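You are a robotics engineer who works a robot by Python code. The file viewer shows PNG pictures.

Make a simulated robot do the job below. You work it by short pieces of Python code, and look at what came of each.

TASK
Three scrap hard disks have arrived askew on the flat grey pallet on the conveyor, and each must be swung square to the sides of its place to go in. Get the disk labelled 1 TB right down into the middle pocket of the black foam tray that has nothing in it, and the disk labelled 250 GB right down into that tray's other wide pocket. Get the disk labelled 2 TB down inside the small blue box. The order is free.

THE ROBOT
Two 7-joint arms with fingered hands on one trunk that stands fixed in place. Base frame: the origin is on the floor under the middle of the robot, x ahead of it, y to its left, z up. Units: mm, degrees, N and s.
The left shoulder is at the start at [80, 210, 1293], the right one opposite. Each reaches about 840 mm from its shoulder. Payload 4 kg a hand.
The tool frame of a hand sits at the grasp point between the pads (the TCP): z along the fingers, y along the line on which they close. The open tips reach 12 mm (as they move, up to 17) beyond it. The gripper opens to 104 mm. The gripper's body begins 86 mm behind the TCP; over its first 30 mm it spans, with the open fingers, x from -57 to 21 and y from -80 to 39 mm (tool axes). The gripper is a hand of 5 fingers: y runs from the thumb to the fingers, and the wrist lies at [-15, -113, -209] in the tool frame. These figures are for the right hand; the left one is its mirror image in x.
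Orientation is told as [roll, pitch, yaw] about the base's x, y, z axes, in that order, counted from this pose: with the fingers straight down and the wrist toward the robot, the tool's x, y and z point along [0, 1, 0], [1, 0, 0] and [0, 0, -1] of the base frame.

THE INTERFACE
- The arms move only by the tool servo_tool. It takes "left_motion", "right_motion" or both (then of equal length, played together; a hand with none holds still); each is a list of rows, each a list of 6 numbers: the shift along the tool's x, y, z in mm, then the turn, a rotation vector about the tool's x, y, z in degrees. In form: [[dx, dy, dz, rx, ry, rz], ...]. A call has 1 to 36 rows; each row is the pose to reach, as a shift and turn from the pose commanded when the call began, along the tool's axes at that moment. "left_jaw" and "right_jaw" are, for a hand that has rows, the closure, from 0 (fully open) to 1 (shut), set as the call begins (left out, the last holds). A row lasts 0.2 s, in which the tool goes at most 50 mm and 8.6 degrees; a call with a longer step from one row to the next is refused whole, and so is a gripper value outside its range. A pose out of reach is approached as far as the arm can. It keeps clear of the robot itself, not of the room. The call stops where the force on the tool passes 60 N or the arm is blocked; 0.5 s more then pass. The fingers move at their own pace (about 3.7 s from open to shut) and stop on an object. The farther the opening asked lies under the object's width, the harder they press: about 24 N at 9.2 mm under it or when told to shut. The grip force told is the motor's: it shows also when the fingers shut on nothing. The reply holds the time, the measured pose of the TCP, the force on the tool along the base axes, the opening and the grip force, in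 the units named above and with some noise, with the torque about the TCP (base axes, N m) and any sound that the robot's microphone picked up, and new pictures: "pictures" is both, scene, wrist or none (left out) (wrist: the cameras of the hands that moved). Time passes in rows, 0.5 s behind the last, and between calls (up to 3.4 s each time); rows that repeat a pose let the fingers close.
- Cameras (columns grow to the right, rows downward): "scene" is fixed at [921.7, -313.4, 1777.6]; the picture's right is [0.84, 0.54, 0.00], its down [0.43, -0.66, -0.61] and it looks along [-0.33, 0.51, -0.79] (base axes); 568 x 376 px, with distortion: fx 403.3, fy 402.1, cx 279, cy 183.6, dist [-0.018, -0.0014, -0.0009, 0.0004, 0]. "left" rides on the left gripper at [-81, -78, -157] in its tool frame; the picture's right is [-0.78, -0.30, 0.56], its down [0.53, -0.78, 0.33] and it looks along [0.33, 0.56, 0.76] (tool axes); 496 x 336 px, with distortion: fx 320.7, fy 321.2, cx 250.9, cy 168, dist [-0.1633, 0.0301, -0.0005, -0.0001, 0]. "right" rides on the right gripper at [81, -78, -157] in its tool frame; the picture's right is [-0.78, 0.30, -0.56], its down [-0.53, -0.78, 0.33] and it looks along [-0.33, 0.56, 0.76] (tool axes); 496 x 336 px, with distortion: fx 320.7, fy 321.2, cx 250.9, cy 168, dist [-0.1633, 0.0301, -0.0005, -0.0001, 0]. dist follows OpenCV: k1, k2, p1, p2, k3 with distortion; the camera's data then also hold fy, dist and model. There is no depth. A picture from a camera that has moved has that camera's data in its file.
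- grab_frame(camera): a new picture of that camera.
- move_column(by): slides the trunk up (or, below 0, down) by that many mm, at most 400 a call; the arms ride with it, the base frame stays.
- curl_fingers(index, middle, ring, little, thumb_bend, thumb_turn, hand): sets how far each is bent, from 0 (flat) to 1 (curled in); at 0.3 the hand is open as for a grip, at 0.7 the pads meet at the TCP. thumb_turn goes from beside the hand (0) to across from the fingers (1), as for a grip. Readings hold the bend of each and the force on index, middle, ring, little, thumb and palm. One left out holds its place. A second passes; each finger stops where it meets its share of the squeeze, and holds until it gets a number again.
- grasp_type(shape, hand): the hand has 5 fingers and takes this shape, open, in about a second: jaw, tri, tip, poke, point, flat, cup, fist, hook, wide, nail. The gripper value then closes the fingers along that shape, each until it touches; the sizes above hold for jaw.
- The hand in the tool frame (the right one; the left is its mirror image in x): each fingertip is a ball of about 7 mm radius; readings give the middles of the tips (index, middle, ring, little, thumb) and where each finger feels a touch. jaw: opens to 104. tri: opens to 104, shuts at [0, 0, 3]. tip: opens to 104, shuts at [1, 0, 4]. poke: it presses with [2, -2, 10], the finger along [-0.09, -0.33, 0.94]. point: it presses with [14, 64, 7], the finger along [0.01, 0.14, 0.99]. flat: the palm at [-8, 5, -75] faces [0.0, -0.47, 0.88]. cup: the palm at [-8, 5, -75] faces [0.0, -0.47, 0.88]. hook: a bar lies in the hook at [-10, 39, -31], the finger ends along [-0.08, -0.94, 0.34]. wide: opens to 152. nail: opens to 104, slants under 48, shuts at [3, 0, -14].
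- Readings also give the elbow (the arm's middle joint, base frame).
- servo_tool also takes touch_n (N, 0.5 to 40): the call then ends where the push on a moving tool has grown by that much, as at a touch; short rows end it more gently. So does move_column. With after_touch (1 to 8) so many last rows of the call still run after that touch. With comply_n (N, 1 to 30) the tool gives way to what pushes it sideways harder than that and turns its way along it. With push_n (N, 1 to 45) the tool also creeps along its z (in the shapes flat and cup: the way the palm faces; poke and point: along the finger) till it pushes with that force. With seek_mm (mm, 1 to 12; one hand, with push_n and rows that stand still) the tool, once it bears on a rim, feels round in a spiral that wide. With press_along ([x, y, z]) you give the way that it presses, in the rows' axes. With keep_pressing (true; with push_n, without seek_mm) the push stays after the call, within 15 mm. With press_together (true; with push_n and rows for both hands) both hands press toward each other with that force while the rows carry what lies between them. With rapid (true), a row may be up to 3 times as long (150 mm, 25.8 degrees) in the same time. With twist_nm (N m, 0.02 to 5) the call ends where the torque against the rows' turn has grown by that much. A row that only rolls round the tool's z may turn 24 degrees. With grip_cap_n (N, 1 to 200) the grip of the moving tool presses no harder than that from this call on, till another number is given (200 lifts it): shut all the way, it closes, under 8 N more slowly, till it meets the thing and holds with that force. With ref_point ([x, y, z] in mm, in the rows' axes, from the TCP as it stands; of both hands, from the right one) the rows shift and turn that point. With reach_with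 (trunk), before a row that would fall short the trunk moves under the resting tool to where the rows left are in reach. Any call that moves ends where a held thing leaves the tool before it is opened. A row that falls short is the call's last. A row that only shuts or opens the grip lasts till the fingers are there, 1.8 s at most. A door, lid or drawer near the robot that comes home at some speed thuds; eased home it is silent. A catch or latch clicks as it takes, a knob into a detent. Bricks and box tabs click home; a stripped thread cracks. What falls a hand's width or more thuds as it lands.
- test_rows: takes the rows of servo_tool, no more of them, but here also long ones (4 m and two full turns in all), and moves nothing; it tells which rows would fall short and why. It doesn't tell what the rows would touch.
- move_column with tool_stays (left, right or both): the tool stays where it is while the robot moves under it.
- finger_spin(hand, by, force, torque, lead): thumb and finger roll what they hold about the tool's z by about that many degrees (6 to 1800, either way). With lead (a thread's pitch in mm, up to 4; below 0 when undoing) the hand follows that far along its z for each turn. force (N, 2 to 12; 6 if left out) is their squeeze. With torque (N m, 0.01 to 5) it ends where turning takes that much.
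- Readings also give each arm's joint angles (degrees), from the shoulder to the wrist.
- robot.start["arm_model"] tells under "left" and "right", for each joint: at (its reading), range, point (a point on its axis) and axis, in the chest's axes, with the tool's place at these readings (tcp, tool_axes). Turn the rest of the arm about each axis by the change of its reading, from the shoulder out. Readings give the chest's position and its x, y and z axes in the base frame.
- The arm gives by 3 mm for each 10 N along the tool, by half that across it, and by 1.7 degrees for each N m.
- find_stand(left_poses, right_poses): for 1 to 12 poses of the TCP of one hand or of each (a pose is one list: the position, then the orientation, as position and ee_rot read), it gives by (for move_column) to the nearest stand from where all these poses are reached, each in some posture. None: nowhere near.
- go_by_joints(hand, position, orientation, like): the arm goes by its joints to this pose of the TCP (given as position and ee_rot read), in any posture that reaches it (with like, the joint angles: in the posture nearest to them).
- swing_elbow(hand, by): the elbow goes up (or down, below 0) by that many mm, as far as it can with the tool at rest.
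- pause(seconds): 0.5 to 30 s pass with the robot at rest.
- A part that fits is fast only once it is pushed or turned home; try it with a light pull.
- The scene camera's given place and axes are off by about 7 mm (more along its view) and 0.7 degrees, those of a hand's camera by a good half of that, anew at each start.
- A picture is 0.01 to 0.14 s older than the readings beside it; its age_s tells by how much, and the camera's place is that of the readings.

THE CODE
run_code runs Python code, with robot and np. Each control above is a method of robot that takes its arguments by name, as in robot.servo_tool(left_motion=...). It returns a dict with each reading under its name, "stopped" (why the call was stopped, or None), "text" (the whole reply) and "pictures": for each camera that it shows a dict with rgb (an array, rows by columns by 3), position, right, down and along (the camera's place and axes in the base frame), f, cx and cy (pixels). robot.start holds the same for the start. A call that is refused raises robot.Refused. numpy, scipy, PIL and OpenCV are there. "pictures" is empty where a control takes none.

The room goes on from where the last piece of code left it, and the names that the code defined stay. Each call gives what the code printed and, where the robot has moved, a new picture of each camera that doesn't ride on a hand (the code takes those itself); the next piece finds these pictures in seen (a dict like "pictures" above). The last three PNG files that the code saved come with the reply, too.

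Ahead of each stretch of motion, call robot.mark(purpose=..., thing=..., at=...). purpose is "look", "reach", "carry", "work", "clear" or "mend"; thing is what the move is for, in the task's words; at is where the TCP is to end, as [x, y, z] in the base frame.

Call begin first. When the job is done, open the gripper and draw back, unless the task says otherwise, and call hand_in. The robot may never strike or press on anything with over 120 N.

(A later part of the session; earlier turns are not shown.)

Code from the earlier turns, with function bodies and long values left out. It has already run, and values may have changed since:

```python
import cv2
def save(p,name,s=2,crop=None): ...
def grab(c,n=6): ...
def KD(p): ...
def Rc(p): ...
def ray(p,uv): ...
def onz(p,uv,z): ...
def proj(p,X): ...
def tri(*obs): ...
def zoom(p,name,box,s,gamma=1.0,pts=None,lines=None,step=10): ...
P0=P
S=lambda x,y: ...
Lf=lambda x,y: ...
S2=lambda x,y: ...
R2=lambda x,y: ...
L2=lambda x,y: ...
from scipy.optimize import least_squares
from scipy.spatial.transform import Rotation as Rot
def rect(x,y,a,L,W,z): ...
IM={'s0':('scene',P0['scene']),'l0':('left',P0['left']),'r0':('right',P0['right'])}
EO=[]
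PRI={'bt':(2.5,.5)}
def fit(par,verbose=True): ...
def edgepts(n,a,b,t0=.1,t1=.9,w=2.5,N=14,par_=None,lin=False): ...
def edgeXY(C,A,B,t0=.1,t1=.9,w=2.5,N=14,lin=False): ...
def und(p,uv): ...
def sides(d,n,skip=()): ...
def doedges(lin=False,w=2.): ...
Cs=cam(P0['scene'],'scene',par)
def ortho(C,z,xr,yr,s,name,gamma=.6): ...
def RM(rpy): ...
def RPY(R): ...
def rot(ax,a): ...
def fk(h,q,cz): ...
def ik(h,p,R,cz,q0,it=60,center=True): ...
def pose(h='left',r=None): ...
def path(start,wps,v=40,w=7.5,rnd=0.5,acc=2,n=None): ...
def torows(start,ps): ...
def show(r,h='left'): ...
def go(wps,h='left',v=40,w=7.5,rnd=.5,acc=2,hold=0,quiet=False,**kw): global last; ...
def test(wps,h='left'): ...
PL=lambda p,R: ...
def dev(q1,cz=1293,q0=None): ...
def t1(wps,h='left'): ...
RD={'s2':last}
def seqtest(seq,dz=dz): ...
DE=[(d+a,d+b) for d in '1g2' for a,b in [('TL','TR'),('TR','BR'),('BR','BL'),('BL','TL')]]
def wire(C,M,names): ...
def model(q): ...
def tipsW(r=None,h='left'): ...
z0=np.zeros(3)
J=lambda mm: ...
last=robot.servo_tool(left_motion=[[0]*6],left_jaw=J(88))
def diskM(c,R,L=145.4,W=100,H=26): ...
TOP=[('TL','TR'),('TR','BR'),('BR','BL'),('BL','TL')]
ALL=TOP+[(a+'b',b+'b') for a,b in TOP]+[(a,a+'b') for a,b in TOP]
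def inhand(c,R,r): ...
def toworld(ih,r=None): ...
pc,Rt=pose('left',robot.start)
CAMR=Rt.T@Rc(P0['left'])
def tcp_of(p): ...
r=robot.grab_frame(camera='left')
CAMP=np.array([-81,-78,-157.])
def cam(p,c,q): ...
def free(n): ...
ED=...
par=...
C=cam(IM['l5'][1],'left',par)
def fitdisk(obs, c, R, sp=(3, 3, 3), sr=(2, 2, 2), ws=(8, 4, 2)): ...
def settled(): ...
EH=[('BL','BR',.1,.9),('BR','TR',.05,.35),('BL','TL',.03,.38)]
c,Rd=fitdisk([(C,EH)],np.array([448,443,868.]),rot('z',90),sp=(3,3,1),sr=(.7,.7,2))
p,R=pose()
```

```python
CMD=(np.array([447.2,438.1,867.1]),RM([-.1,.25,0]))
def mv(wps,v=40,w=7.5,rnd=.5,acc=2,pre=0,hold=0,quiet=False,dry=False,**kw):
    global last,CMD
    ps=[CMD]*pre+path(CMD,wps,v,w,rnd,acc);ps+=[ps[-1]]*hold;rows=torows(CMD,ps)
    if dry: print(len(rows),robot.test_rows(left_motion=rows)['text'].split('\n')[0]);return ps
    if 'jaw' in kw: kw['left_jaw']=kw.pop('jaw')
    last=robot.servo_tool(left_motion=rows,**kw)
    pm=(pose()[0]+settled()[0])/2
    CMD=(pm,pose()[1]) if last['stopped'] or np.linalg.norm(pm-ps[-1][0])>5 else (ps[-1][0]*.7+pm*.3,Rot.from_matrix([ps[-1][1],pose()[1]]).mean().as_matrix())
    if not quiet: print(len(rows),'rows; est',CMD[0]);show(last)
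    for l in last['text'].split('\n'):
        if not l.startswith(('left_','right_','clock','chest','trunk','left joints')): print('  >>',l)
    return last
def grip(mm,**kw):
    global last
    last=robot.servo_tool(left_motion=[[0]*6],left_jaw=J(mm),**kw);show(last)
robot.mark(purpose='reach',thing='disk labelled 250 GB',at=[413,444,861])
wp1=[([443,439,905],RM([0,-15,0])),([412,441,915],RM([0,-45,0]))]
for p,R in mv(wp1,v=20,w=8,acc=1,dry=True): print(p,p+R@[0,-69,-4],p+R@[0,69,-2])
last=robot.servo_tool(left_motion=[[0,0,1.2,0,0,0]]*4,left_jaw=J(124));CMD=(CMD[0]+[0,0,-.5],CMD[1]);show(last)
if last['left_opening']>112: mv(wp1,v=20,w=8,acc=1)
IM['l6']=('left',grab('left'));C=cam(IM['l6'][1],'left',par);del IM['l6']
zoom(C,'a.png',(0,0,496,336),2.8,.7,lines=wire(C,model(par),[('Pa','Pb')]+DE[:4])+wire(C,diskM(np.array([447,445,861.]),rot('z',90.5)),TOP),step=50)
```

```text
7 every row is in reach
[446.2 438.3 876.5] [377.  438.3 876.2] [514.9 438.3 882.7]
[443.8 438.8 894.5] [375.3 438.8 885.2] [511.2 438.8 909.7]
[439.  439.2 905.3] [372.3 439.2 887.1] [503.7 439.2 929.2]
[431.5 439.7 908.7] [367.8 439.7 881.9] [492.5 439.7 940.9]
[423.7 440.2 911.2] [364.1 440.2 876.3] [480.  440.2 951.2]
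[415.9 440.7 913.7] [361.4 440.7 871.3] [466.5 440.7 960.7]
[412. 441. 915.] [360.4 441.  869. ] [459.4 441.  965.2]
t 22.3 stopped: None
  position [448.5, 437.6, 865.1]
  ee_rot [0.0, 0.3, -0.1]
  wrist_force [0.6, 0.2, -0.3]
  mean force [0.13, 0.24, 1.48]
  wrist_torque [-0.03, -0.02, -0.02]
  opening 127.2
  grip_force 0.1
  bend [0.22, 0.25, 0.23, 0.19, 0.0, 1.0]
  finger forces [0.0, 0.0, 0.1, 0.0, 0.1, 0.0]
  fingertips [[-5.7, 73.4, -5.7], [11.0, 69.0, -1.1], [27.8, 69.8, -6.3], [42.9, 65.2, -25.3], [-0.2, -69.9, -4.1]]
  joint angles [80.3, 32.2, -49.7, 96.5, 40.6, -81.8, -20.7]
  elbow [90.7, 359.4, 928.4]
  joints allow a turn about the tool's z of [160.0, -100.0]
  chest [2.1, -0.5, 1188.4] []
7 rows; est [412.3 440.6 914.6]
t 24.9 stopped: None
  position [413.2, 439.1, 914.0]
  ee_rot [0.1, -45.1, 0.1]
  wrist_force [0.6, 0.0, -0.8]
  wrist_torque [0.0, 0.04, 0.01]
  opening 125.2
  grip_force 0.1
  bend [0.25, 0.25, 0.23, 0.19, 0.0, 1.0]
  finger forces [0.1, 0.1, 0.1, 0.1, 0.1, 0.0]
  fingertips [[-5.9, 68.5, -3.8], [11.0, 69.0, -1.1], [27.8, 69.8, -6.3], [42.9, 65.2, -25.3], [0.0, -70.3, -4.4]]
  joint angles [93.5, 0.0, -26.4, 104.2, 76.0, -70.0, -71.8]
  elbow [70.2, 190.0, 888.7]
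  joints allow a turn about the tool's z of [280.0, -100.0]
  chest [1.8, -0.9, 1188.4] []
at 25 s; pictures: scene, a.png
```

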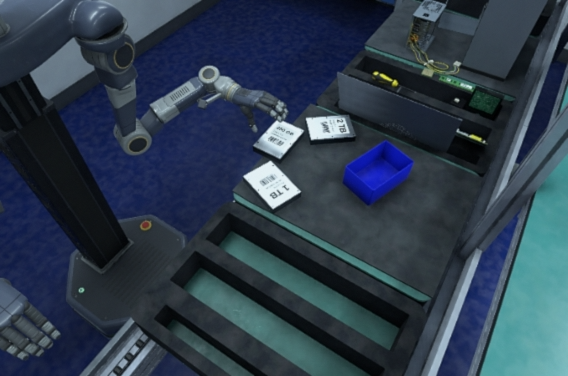

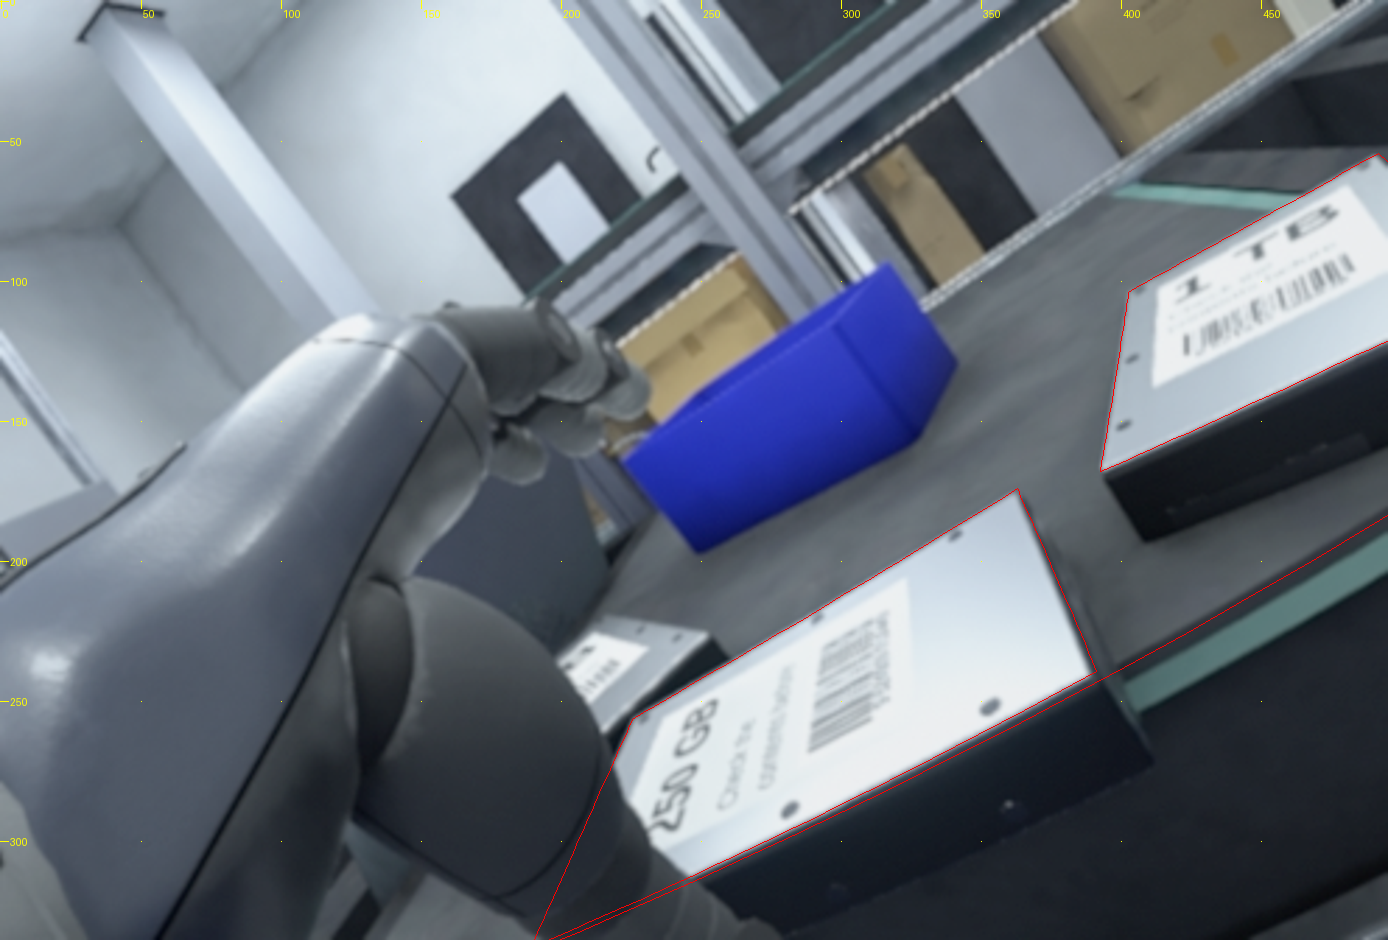

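```python
wp2=[([384,443,882],RM([0,-75,0])),([392,444,861],RM([0,-90,0])),([412,444,861],RM([0,-90,0]))]
seqtest(wp2+[([430,420,960],[0,-60,0]),([560,98,960],[0,0,-90]),([560,98,820],[0,0,-90])],z0)
for p,R in mv(wp2,v=14,w=8,acc=1,dry=True): print(p,p+R@[0,-69,-4],p+R@[0,-38,8])
mv(wp2,v=14,w=8,acc=1,jaw=J(58))
C=cam(grab('left'),'left',par)
zoom(C,'a.png',(0,0,496,336),2.8,.6,lines=wire(C,model(par),[('Pa','Pb')]+DE[:4])+wire(C,diskM(np.array([447,445,861.]),rot('z',90.5)),ALL),step=50);print(tipsW())
```

```text
every row is in reach
9 every row is in reach
[409.  440.9 910.8] [360.4 440.8 861.7] [389.9 440.9 877. ]
[402.3 441.4 903.1] [360.1 441.4 848.4] [387.5 441.4 867.2]
[395.7 442.  895.4] [360.4 442.  836. ] [385.3 442.  858. ]
[389.3 442.6 887.7] [361.6 442.6 824.4] [383.6 442.6 849.3]
[386.2 443.1 879.3] [366.5 443.1 813. ] [385.3 443.1 840.4]
[388.9 443.6 869.8] [377.3 443.6 801.7] [392.6 443.6 831.2]
[395.  443.9 862.7] [389.5 443.9 793.8] [402.2 443.9 824.5]
[405.9 444.  861.1] [401.8 444.  792.1] [413.9 444.  823. ]
[412. 444. 861.] [408. 444. 792.] [420. 444. 823.]
9 rows; est [412.1 444.4 860.7]
t 27.0 stopped: None
  position [411.8, 445.7, 860.7]
  ee_rot [-92.6, -89.8, 92.8]
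  wrist_force [-0.1, -0.8, 0.0]
  wrist_torque [0.04, -0.02, 0.04]
  opening 57.9
  grip_force 0.0
  bend [0.48, 0.48, 0.48, 0.48, 0.48, 1.0]
  finger forces [0.0, 0.0, 0.0, 0.1, 0.1, 0.0]
  fingertips [[-5.7, 37.1, 4.2], [10.3, 35.8, 4.2], [27.7, 36.8, 0.0], [42.1, 37.6, -11.9], [-0.5, -37.3, 2.9]]
  joint angles [79.5, 6.6, -19.0, 51.7, 138.0, -90.0, -131.6]
  elbow [75.2, 229.0, 889.5]
  joints allow a turn about the tool's z of [60.0, -100.0]
  chest [1.9, -0.8, 1188.9] []
[[416.  440.1 897.8]
 [416.  456.1 896.5]
 [411.7 473.5 897.4]
 [399.7 487.9 898.2]
 [414.7 445.1 823.4]]
at 27 s; pictures: scene, a.png
```

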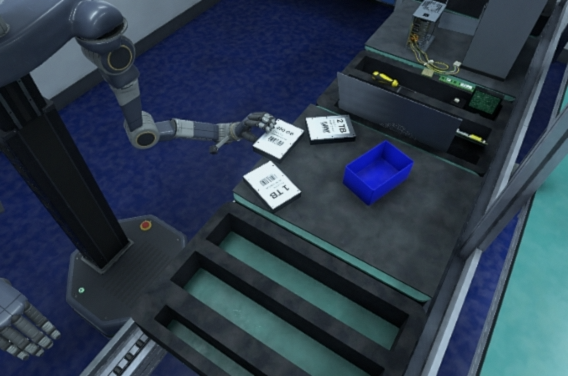

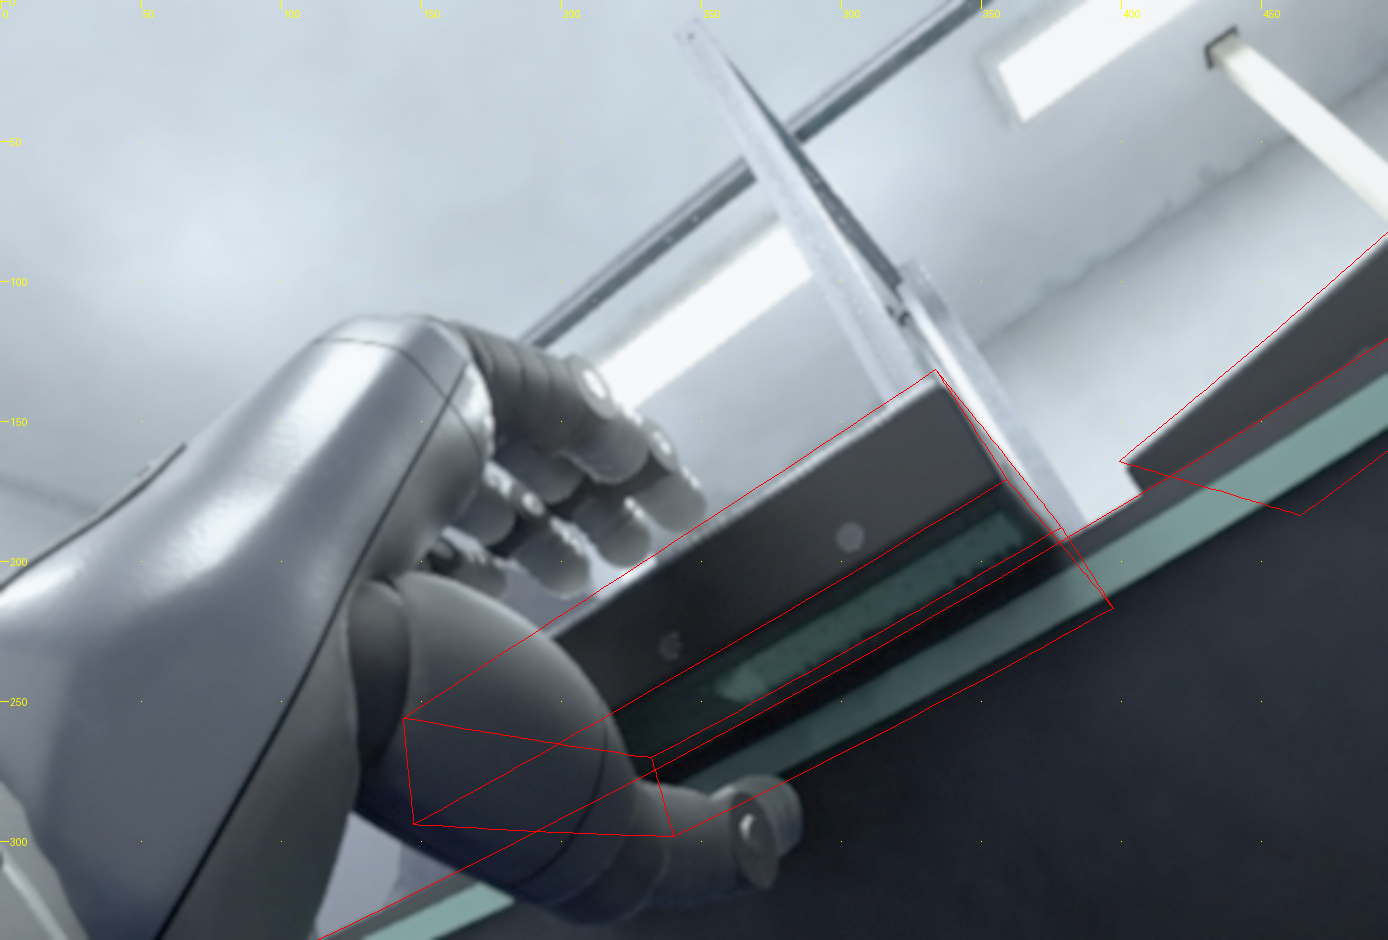

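```python
mv([([418,444,861],RM([0,-90,0]))],v=4,acc=0,hold=6,jaw=J(8))
C=cam(grab('left'),'left',par)
zoom(C,'a.png',(0,0,496,336),2.8,.6,lines=wire(C,model(par),[('Pa','Pb')]+DE[:4])+wire(C,diskM(np.array([447,445,861.]),rot('z',90.5)),ALL),step=50);print(tipsW())
```

```text
8 rows; est [418.3 444.3 861.4]
t 28.6 stopped: None
  position [419.3, 444.3, 862.5]
  ee_rot [123.6, -89.5, -123.8]
  wrist_force [-0.1, -0.2, 5.2]
  mean force [-0.45, 0.29, 4.06]
  wrist_torque [0.18, -0.07, 0.0]
  opening 17.9
  grip_force 23.6
  bend [0.62, 0.62, 0.62, 0.64, 0.61, 1.0]
  finger forces [13.6, 8.3, 3.2, 1.8, 21.9, 0.1]
  fingertips [[-5.3, 16.6, 3.8], [11.7, 16.7, 4.4], [28.8, 17.0, -0.2], [43.0, 16.9, -12.4], [0.5, -18.3, 1.7]]
  touch [[-5.0, 12.5, 4.6], [11.4, 12.6, 3.8], [27.7, 11.8, -1.1], [42.5, 11.8, -11.9], [0.4, -13.6, 1.9]]
  joint angles [78.2, 7.5, -19.5, 51.0, 138.9, -89.6, -132.6]
  elbow [78.6, 232.7, 889.4]
  joints allow a turn about the tool's z of [60.0, -100.0]
  chest [0.6, -1.9, 1189.7] []
[[423.  438.9 879.1]
 [423.7 455.9 879.3]
 [419.1 473.  879.7]
 [407.  487.2 879.7]
 [421.1 444.9 844.2]]
at 29 s; pictures: scene, a.png
```

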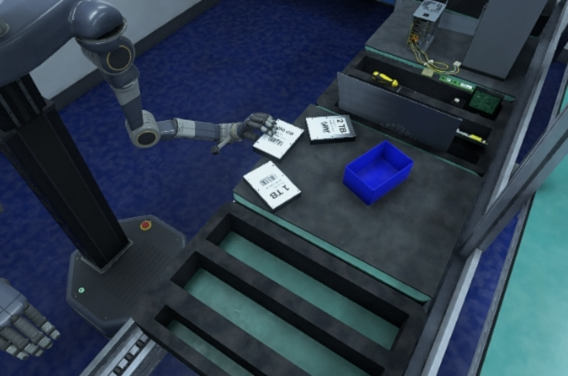

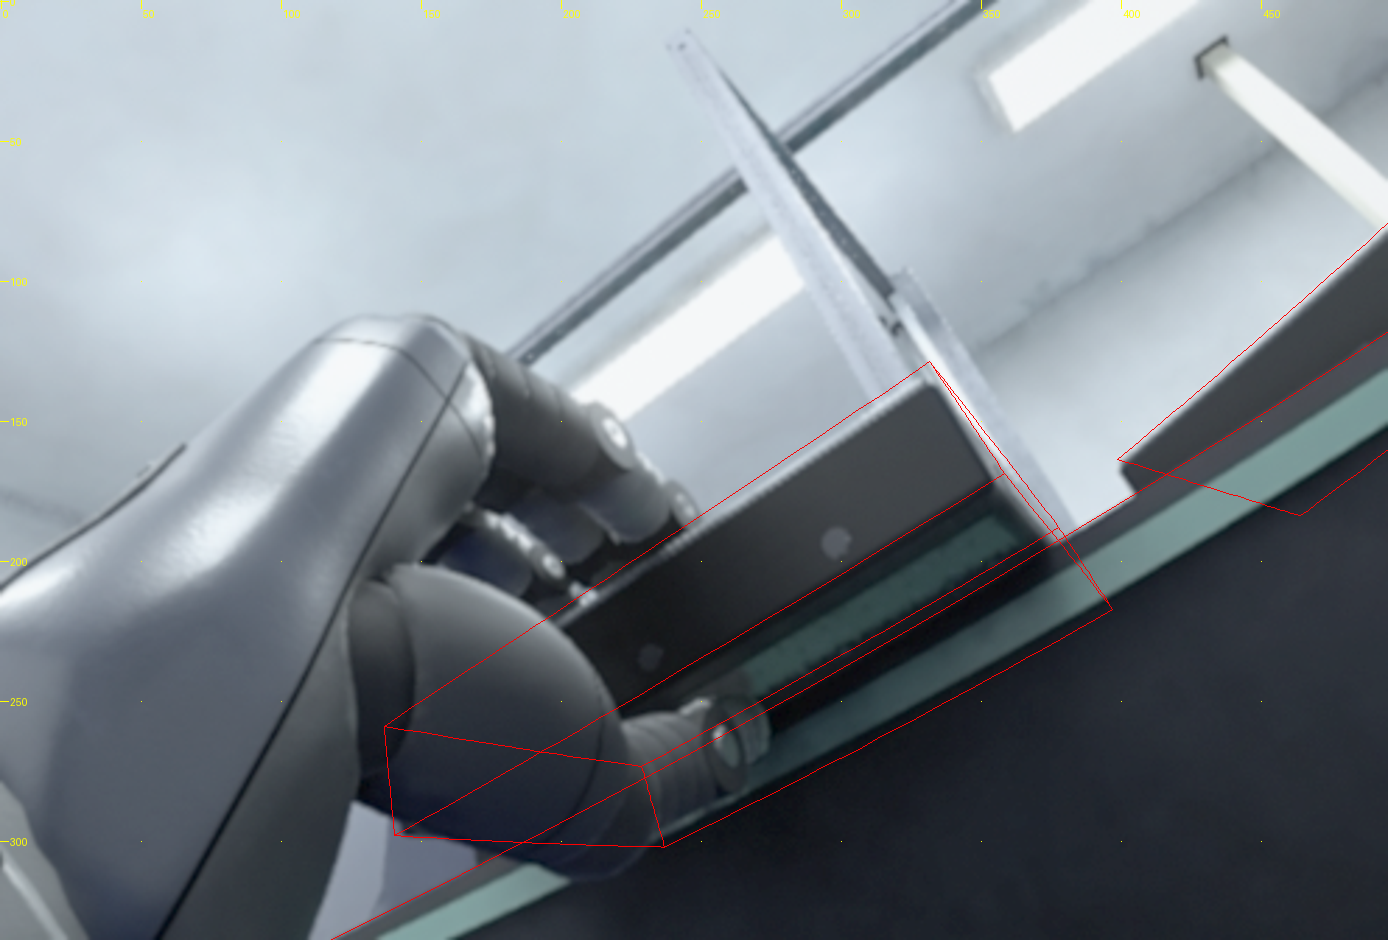

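```python
ih=(CMD[1].T@(np.array([447,445,861.])-CMD[0]),CMD[1].T@rot('z',90.5));print(ih[0])
robot.mark(purpose='carry',thing='disk labelled 250 GB',at=[580,98,820])
wp=[([421,442,925],RM([0,-84,0])),([480,320,995],RM([0,-35,-35])),([575,110,985],RM([0,0,-88])),([580,98,940],RM([0,0,-90]))]
for p,R in mv(wp,v=32,w=7.5,rnd=.8,acc=3,dry=True):
    Q=np.array(list(diskM(p+R@ih[0],R@ih[1]).values()));print(p,'low',Q[Q[:,2].argmin()],'ymax',Q[:,1].max().round())
```

```text
[ 0.8 -0.4 28.7]
23 every row is in reach
[418.6 443.9 869.2] low [497.3 518.6 854.7] ymax 519.0
[419.4 443.1 884.6] low [497.7 517.7 868. ] ymax 518.0
[421.1 440.8 905.8] low [499.2 367.9 885.5] ymax 515.0
[425.4 432.7 926.1] low [499.2 357.6 898.7] ymax 508.0
[432.  419.3 937.7] low [497.9 340.8 901.3] ymax 496.0
[439.3 404.3 946.6] low [495.3 322.7 901.4] ymax 482.0
[446.6 389.1 955.4] low [491.7 305.5 902.2] ymax 467.0
[453.9 373.9 964.1] low [487.2 289.4 904.2] ymax 452.0
[461.3 358.7 972.8] low [482.1 274.3 907.3] ymax 436.0
[468.7 343.4 981.4] low [476.5 260.3 911.7] ymax 420.0
[476.4 327.2 989. ] low [471.3 246.5 916.2] ymax 402.0
[485.6 307.4 993. ] low [468.4 231.4 917.1] ymax 380.0
[496.3 283.9 993.2] low [468.4 215.  913.7] ymax 353.0
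[507.5 259.2 992.1] low [469.8 199.1 909.6] ymax 323.0
[518.7 234.5 990.9] low [472.2 184.3 906.3] ymax 292.0
[529.9 209.7 989.7] low [475.6 170.4 904. ] ymax 260.0
[541.1 184.9 988.6] low [480.2 157.4 902.7] ymax 227.0
[552.3 160.1 987.3] low [486.1 144.9 902.3] ymax 194.0
[563.3 135.9 985. ] low [493.2 133.1 901.8] ymax 162.0
[572.3 115.7 975.9] low [500.4 122.7 894.6] ymax 134.0
[576.8 105.4 960.5] low [504.5 116.5 879.9] ymax 121.0
[579.  100.3 947.1] low [506.7 113.  866.7] ymax 115.0
[580.  98. 940.] low [507.8 111.3 859.7] ymax 112.0
at 29 s; pictures: scene
```

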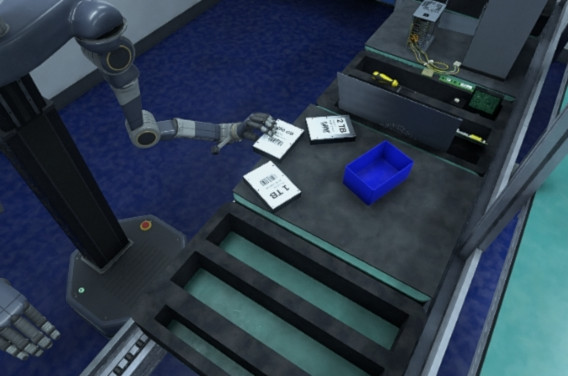

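```python
mv(wp,v=32,w=7.5,rnd=.8,acc=3)
TE=[(n+'_'+a,n+'_'+b) for n in ('A','B','Ab','Bb') for a,b in [('nl','nr'),('nr','fr'),('fr','fl'),('fl','nl')]]
def look(ds=(),names=None,box=(130,60,430,340),s=4):
    global C,Cs
    C=cam(grab('left'),'left',par);Cs=cam(grab('scene'),'scene',par);names=TE if names is None else names
    for K,f,b,sc in [(C,'a.png',(0,0,496,336),2.8),(Cs,'b.png',box,s)]:
        zoom(K,f,b,sc,.6,lines=wire(K,model(par),names)+sum([wire(K,diskM(*d),ALL) for d in ds],[]),step=50)
look([toworld(ih)])
```

```text
23 rows; est [580.1  98.  940.9]
t 34.3 stopped: None
  position [580.1, 98.3, 943.1]
  ee_rot [0.2, 0.1, -89.7]
  wrist_force [-0.1, 0.5, -4.1]
  wrist_torque [-0.02, 0.06, -0.02]
  opening 15.9
  grip_force 20.3
  bend [0.63, 0.63, 0.64, 0.67, 0.6, 1.0]
  finger forces [11.2, 5.1, 1.9, 2.6, 20.7, 0.1]
  fingertips [[-6.4, 15.3, 5.2], [11.2, 15.1, 3.5], [28.0, 16.0, 0.3], [42.8, 14.2, -12.6], [-0.2, -18.3, 3.3]]
  touch [[-6.2, 11.3, 5.9], [11.2, 10.8, 4.3], [27.4, 10.1, -0.2], [41.8, 10.8, -13.0], [0.1, -14.7, 2.9]]
  joint angles [20.5, 66.2, -47.4, 55.6, 79.3, -92.0, -65.4]
  elbow [328.1, 319.8, 1056.9]
  joints allow a turn about the tool's z of [50.0, -140.0]
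  chest [4.3, -1.0, 1189.1] []
at 34 s; pictures: scene, a.png, b.png
```

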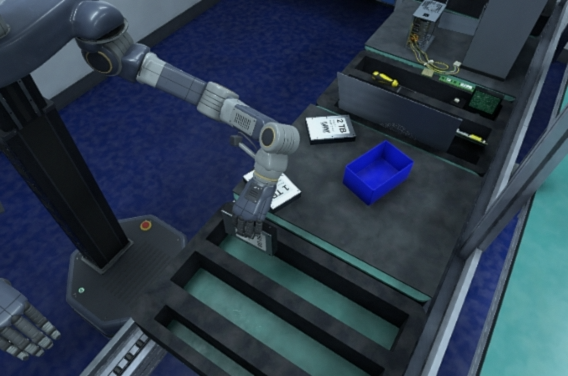

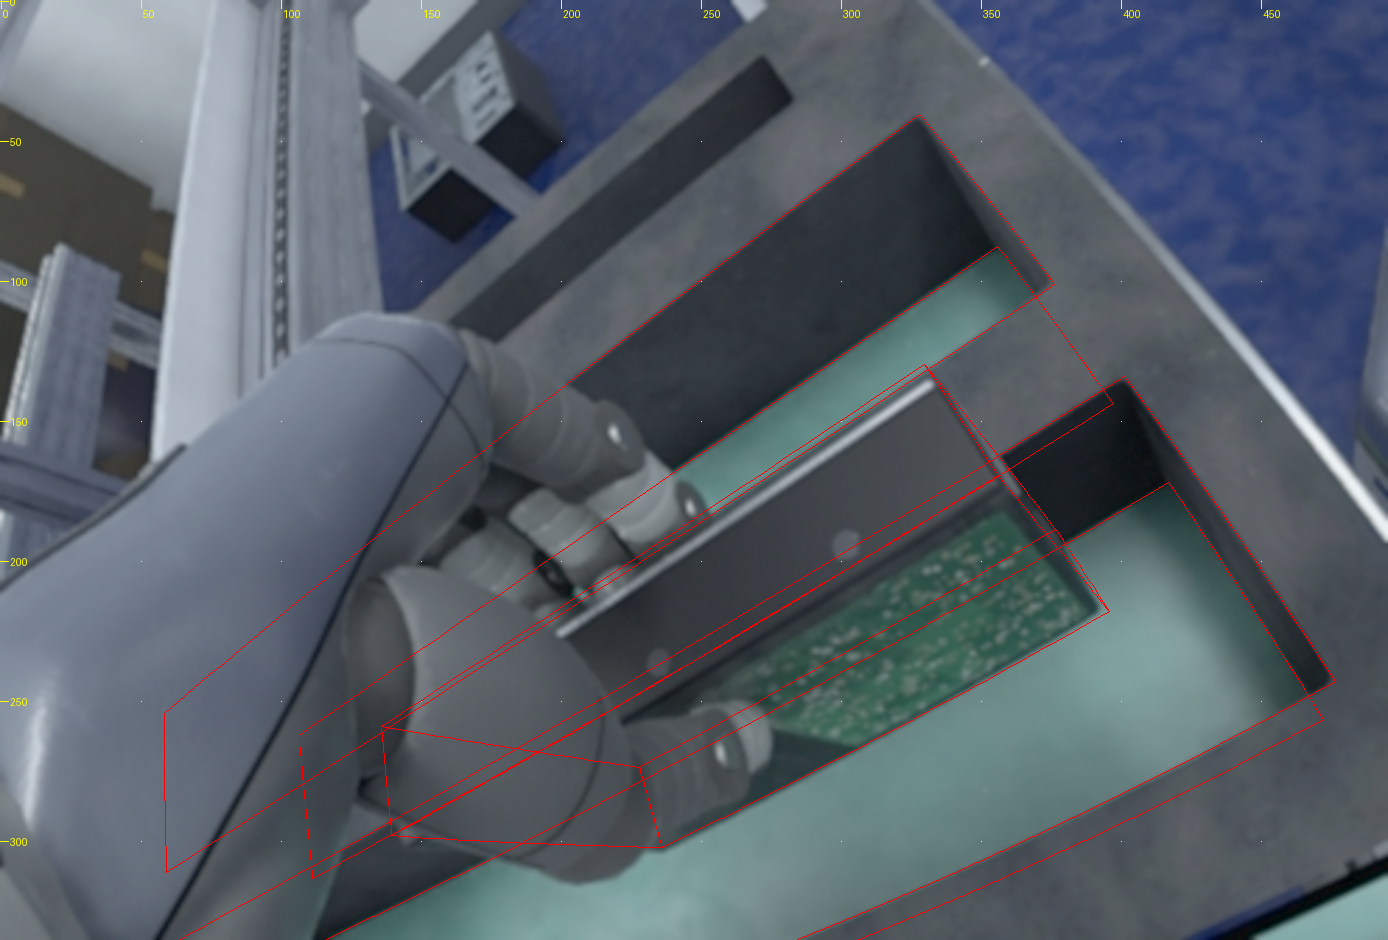

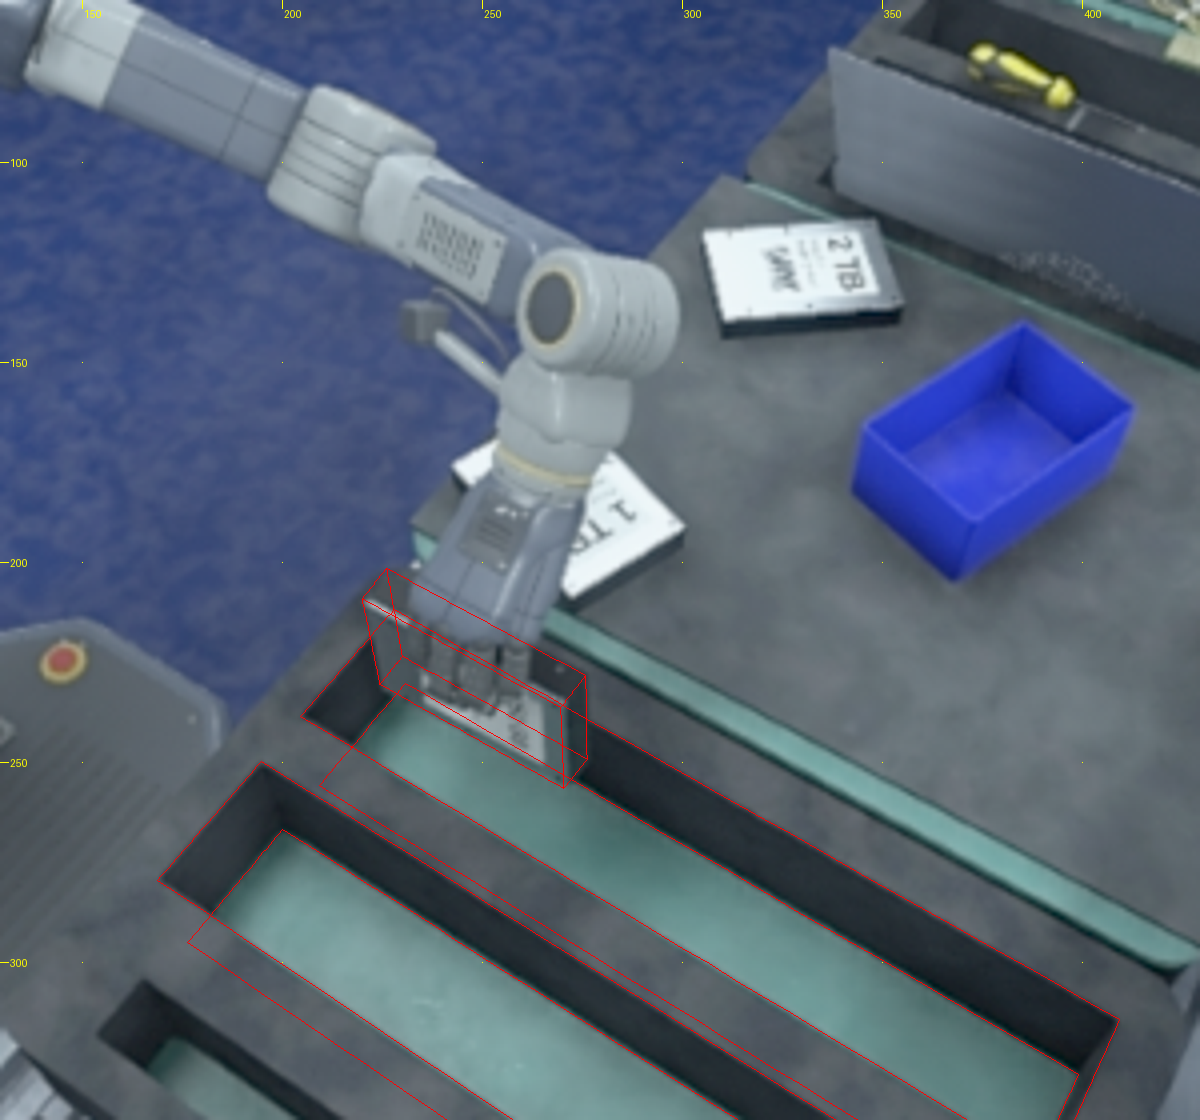

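```python
mv([([580,99,832],RM([0,0,-90]))],v=22,acc=2,quiet=True);print(last['left_wrist_force'],last['stopped'])
if not last['stopped']: mv([([580,99,812],RM([0,0,-90]))],v=3,acc=0,touch_n=5)
look([toworld(ih)])
```

```text
[0.5, 0.4, -4.3] None
7 rows; est [579.8 100.3 821.9]
t 37.8 stopped: stopped in row 6 (left hand): the force on the tool changed by as much as was asked; the commanded pose now lies on the row's line, as far along as the tool got
  position [579.4, 99.8, 821.9]
  ee_rot [-0.4, -0.1, -90.2]
  wrist_force [1.4, -0.2, -3.1]
  wrist_torque [-0.02, 0.04, -0.02]
  opening 17.0
  grip_force 22.7
  bend [0.63, 0.63, 0.63, 0.66, 0.6, 1.0]
  finger forces [12.0, 5.3, 2.0, 1.7, 21.2, 0.0]
  fingertips [[-7.8, 15.2, 3.8], [11.2, 15.1, 3.5], [28.0, 16.0, 0.3], [41.4, 14.5, -11.5], [-0.2, -18.3, 3.3]]
  touch [[-7.7, 12.1, 4.4], [10.7, 11.1, 3.5], [27.6, 11.0, -0.3], [41.9, 9.9, -11.7], [-0.2, -14.7, 3.0]]
  joint angles [18.9, 57.3, -50.9, 45.9, 76.9, -81.5, -77.8]
  elbow [308.4, 306.7, 1016.1]
  joints allow a turn about the tool's z of [30.0, -200.0]
  chest [4.1, -0.3, 1189.2] []
  >> stopped in row 6 (left hand): the force on the tool changed by as much as was asked; the commanded pose now lies on the row's line, as far along as the tool got
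at 38 s; pictures: scene, a.png, b.png
```

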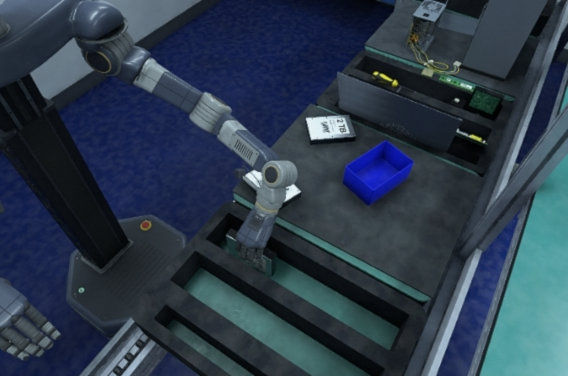

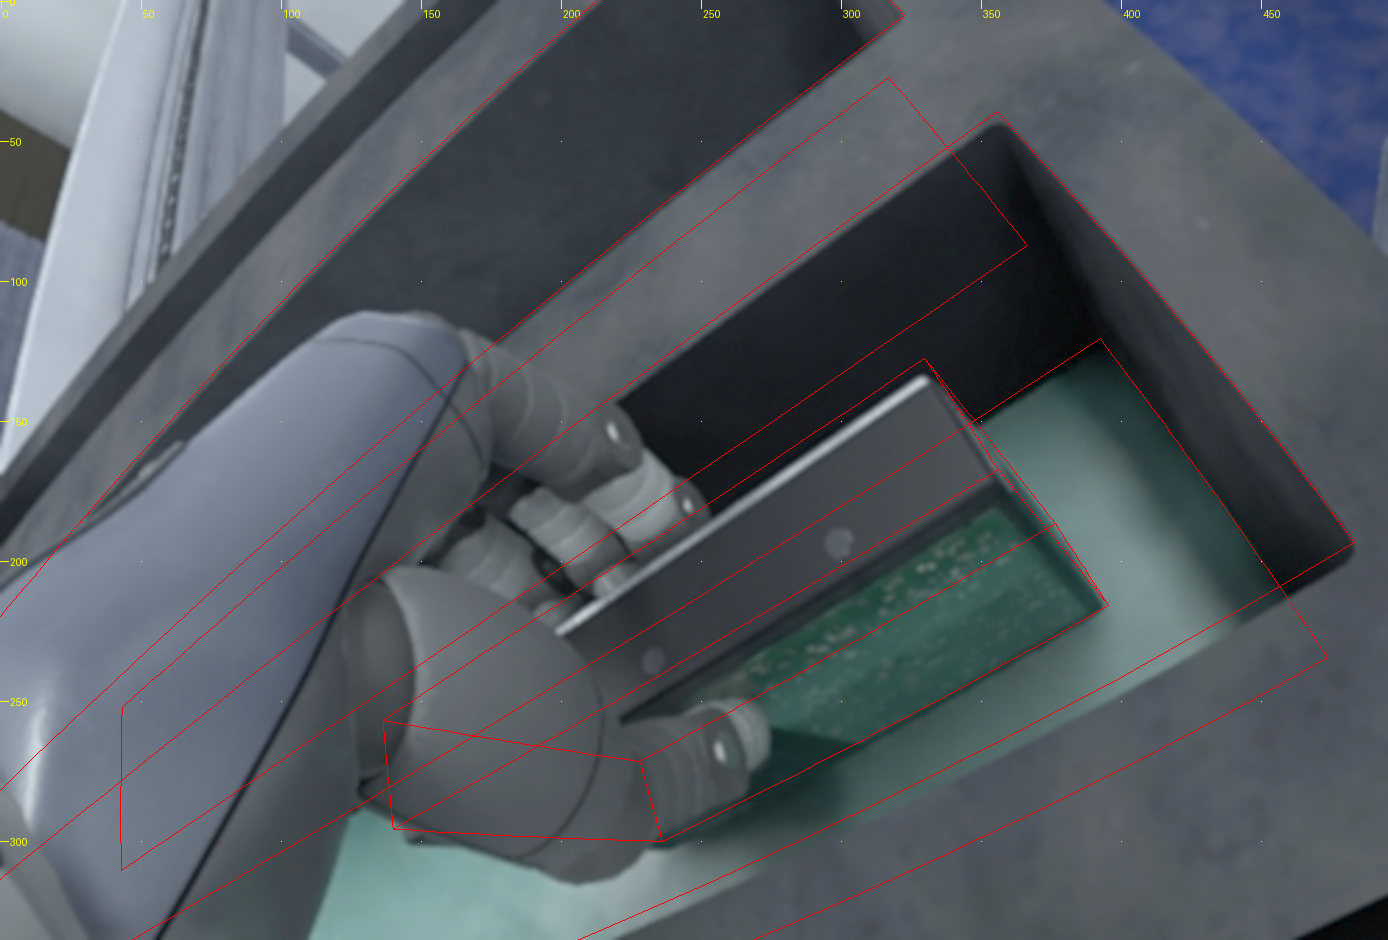

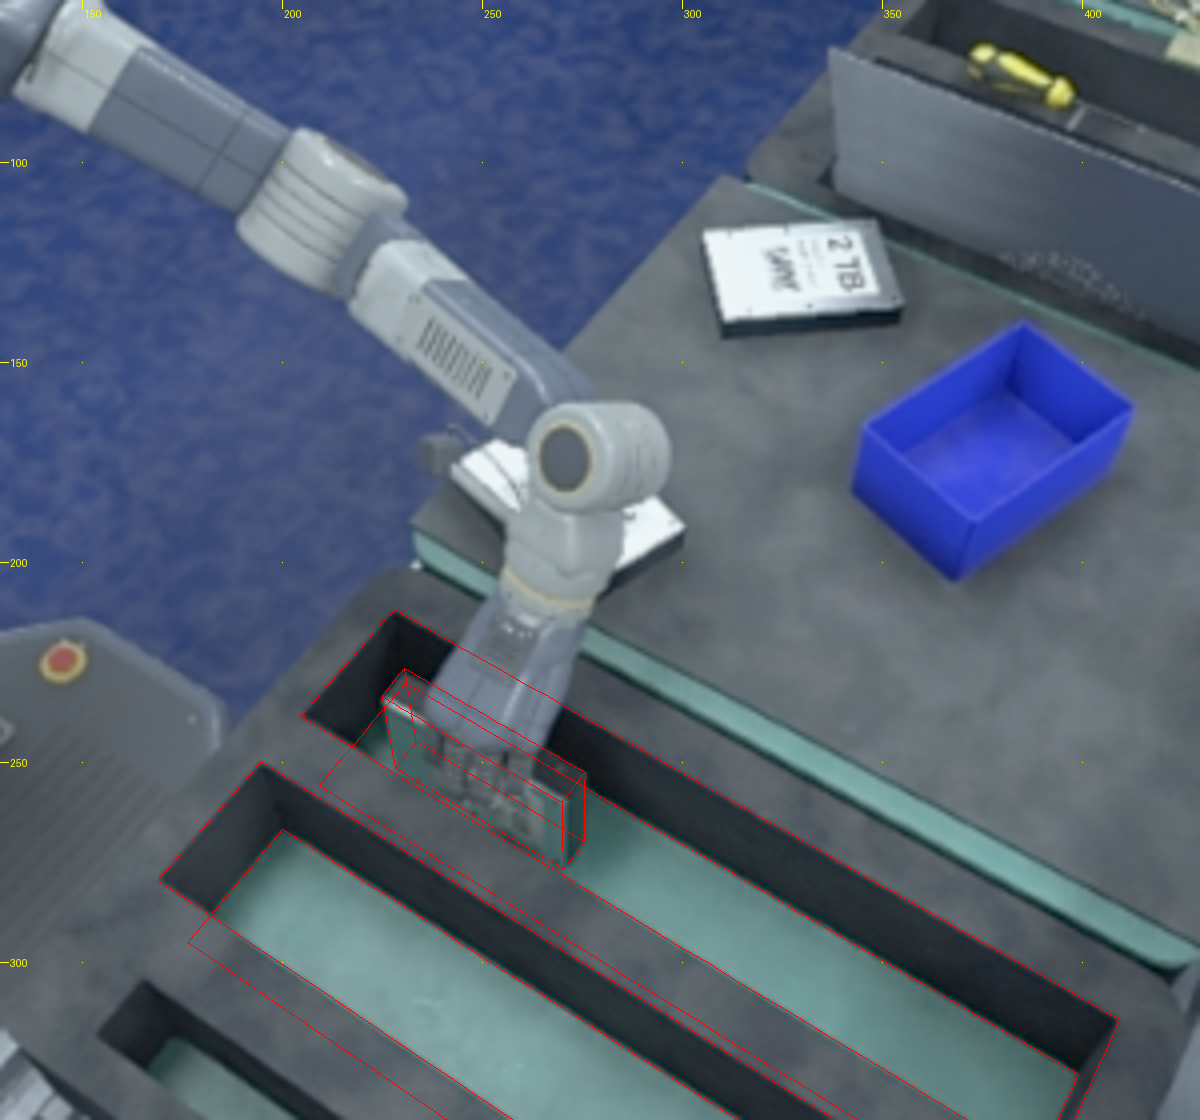

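```python
def release(mm,wps,down=2,n=4,v=22,w=7.5,acc=1,rnd=.5):
    global last,CMD
    low=(CMD[0]-[0,0,down],CMD[1]);ps=[low]*n+path(low,wps,v,w,rnd,acc)
    last=robot.servo_tool(left_motion=torows(CMD,ps),left_jaw=J(mm))
    pm=(pose()[0]+settled()[0])/2
    CMD=(pm,pose()[1]) if last['stopped'] else ((ps[-1][0]+pm)/2,Rot.from_matrix([ps[-1][1],pose()[1]]).mean().as_matrix())
    print('released',CMD[0],last['stopped'],last['left_opening'],last['left_wrist_force'],[l for l in last['text'].split('\n') if not l.startswith(('left','right_','clock','chest','trunk'))])
Dg=toworld(ih)
robot.mark(purpose='clear',thing='disk labelled 250 GB',at=[580,100,875])
release(46,[([580,100,875],RM([0,0,-90]))])
R1=RM([0,0,-110]);g1=np.array([529.2,279.6,865.5])-R1[:,0]*5;print(g1)
robot.mark(purpose='reach',thing='disk labelled 1 TB',at=[float(x) for x in g1])
mv([([570,135,915],RM([0,0,-94])),(g1+[0,0,55],R1),(g1+[0,0,30],R1)],v=30,jaw=J(122))
look([Dg],DE[:4],box=(170,80,400,300),s=5)
```

```text
released [580.5  99.1 875. ] None 47.1 [0.0, -0.4, -0.1] []
[524.5 281.3 865.5]
10 rows; est [524.1 280.9 895.1]
t 42.4 stopped: None
  position [522.8, 279.8, 895.1]
  ee_rot [0.2, -0.3, -109.9]
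  wrist_force [0.2, -0.4, -0.7]
  wrist_torque [-0.03, 0.0, -0.04]
  opening 121.7
  grip_force 0.1
  bend [0.26, 0.25, 0.24, 0.2, 0.01, 0.97]
  finger forces [0.1, 0.0, 0.0, 0.1, 0.0, 0.0]
  fingertips [[-6.6, 66.9, -2.5], [11.2, 68.0, -0.5], [26.2, 69.4, -5.5], [43.0, 64.7, -24.4], [-0.1, -68.6, -2.6]]
  joint angles [39.7, 65.5, -55.0, 49.4, 85.3, -108.0, -102.6]
  elbow [274.8, 392.9, 1052.4]
  joints allow a turn about the tool's z of [70.0, -180.0]
  chest [2.2, -0.1, 1188.6] []
at 42 s; pictures: scene, a.png, b.png
```

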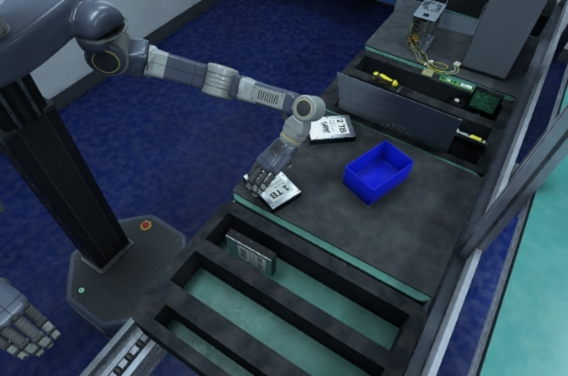

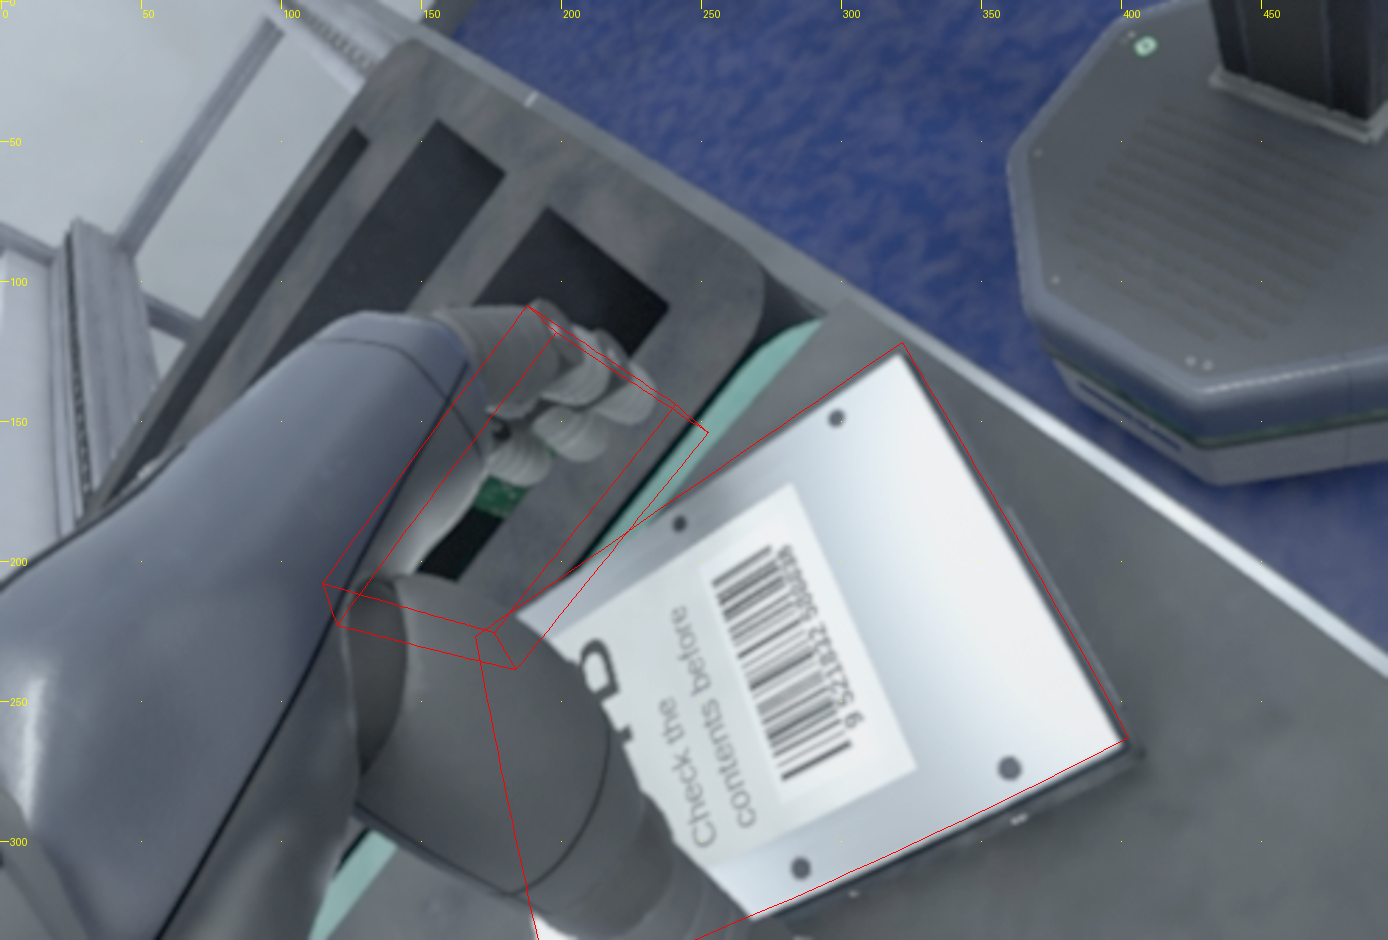

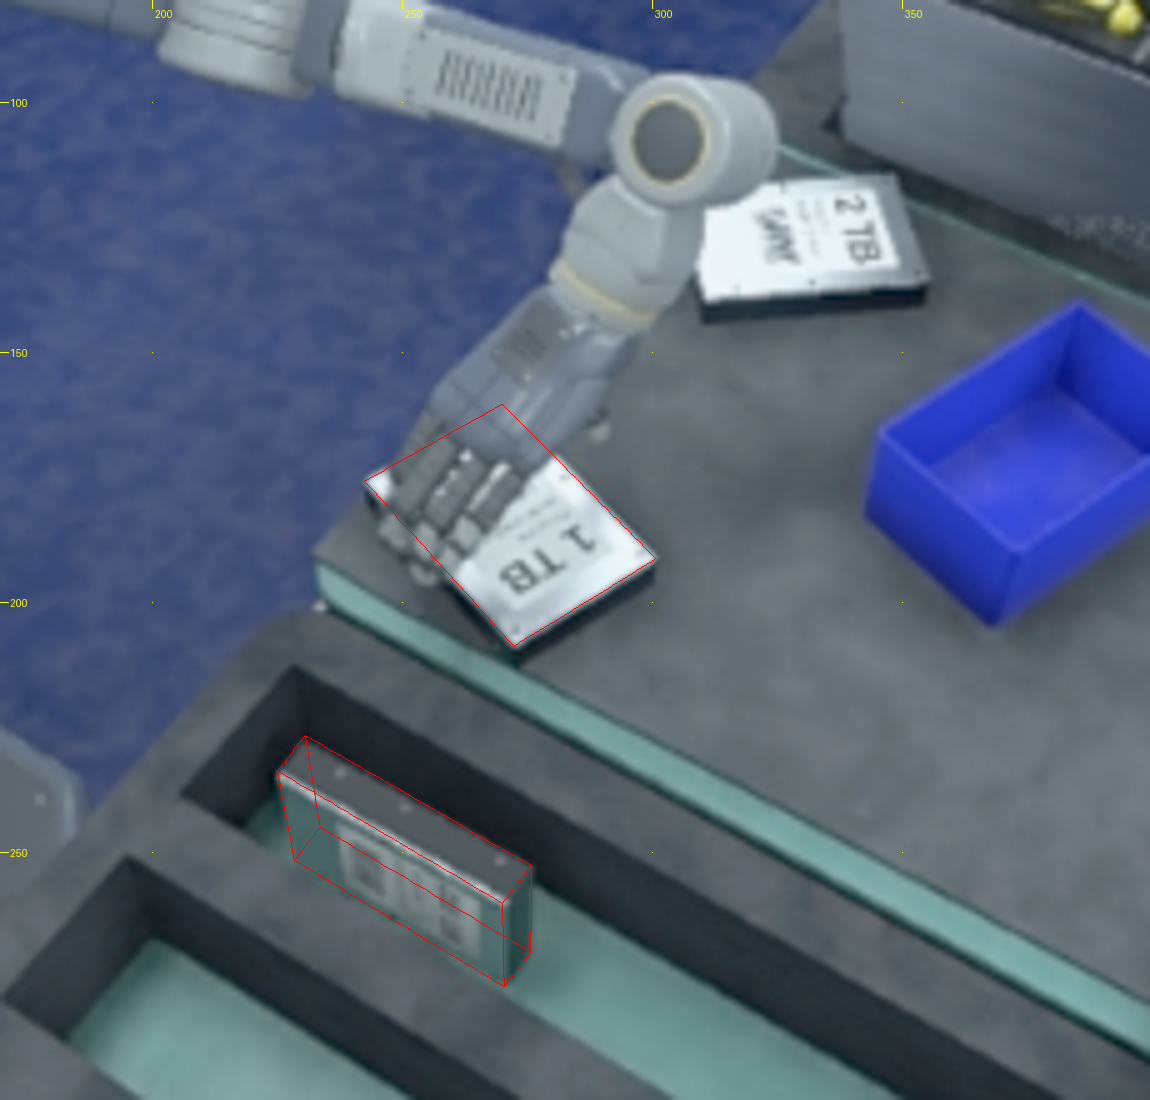

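```python
Y=400
seqtest([(g1,R1),([447,Y-6,872],[0,0,0]),([443,Y-5,905],[0,-15,0]),([412,Y-3,915],[0,-45,0]),([384,Y-1,882],[0,-75,0]),([392,Y,861],[0,-90,0]),([418,Y,861],[0,-90,0]),([421,Y-2,925],[0,-84,0]),([490,230,975],[0,-35,-35]),([580,-44,945],[0,0,-90]),([580,-44,815],[0,0,-90])],z0)
mv([(g1+[0.3,.7,0],R1)],v=15,acc=1,quiet=True);print(last['stopped'],last['left_wrist_force'])
grip(88)
```

```text
every row is in reach
None [-0.4, 0.1, 0.7]
t 44.6 stopped: None
  position [523.3, 281.5, 868.0]
  ee_rot [0.2, -0.6, -110.0]
  wrist_force [0.8, 0.2, 4.4]
  mean force [0.54, 0.12, 1.28]
  wrist_torque [-0.4, 0.21, 0.0]
  opening 97.7
  grip_force 10.3
  bend [0.28, 0.32, 0.32, 0.37, 0.34, 0.97]
  finger forces [13.0, 0.6, 0.6, 0.0, 11.9, 0.0]
  fingertips [[-6.1, 60.2, 1.2], [11.0, 56.9, 4.2], [27.4, 56.1, 1.7], [42.8, 51.2, -15.8], [-0.2, -58.8, 2.6]]
  touch [[-5.4, 50.7, -7.4], [10.9, 49.8, 4.2], [27.3, 49.8, 0.7], None, [-0.4, -51.0, -8.6]]
  joint angles [38.9, 63.6, -55.5, 46.1, 83.6, -105.8, -106.1]
  elbow [277.0, 388.2, 1045.5]
  joints allow a turn about the tool's z of [70.0, -190.0]
  chest [1.8, -0.3, 1188.7] []
at 45 s; pictures: scene
```

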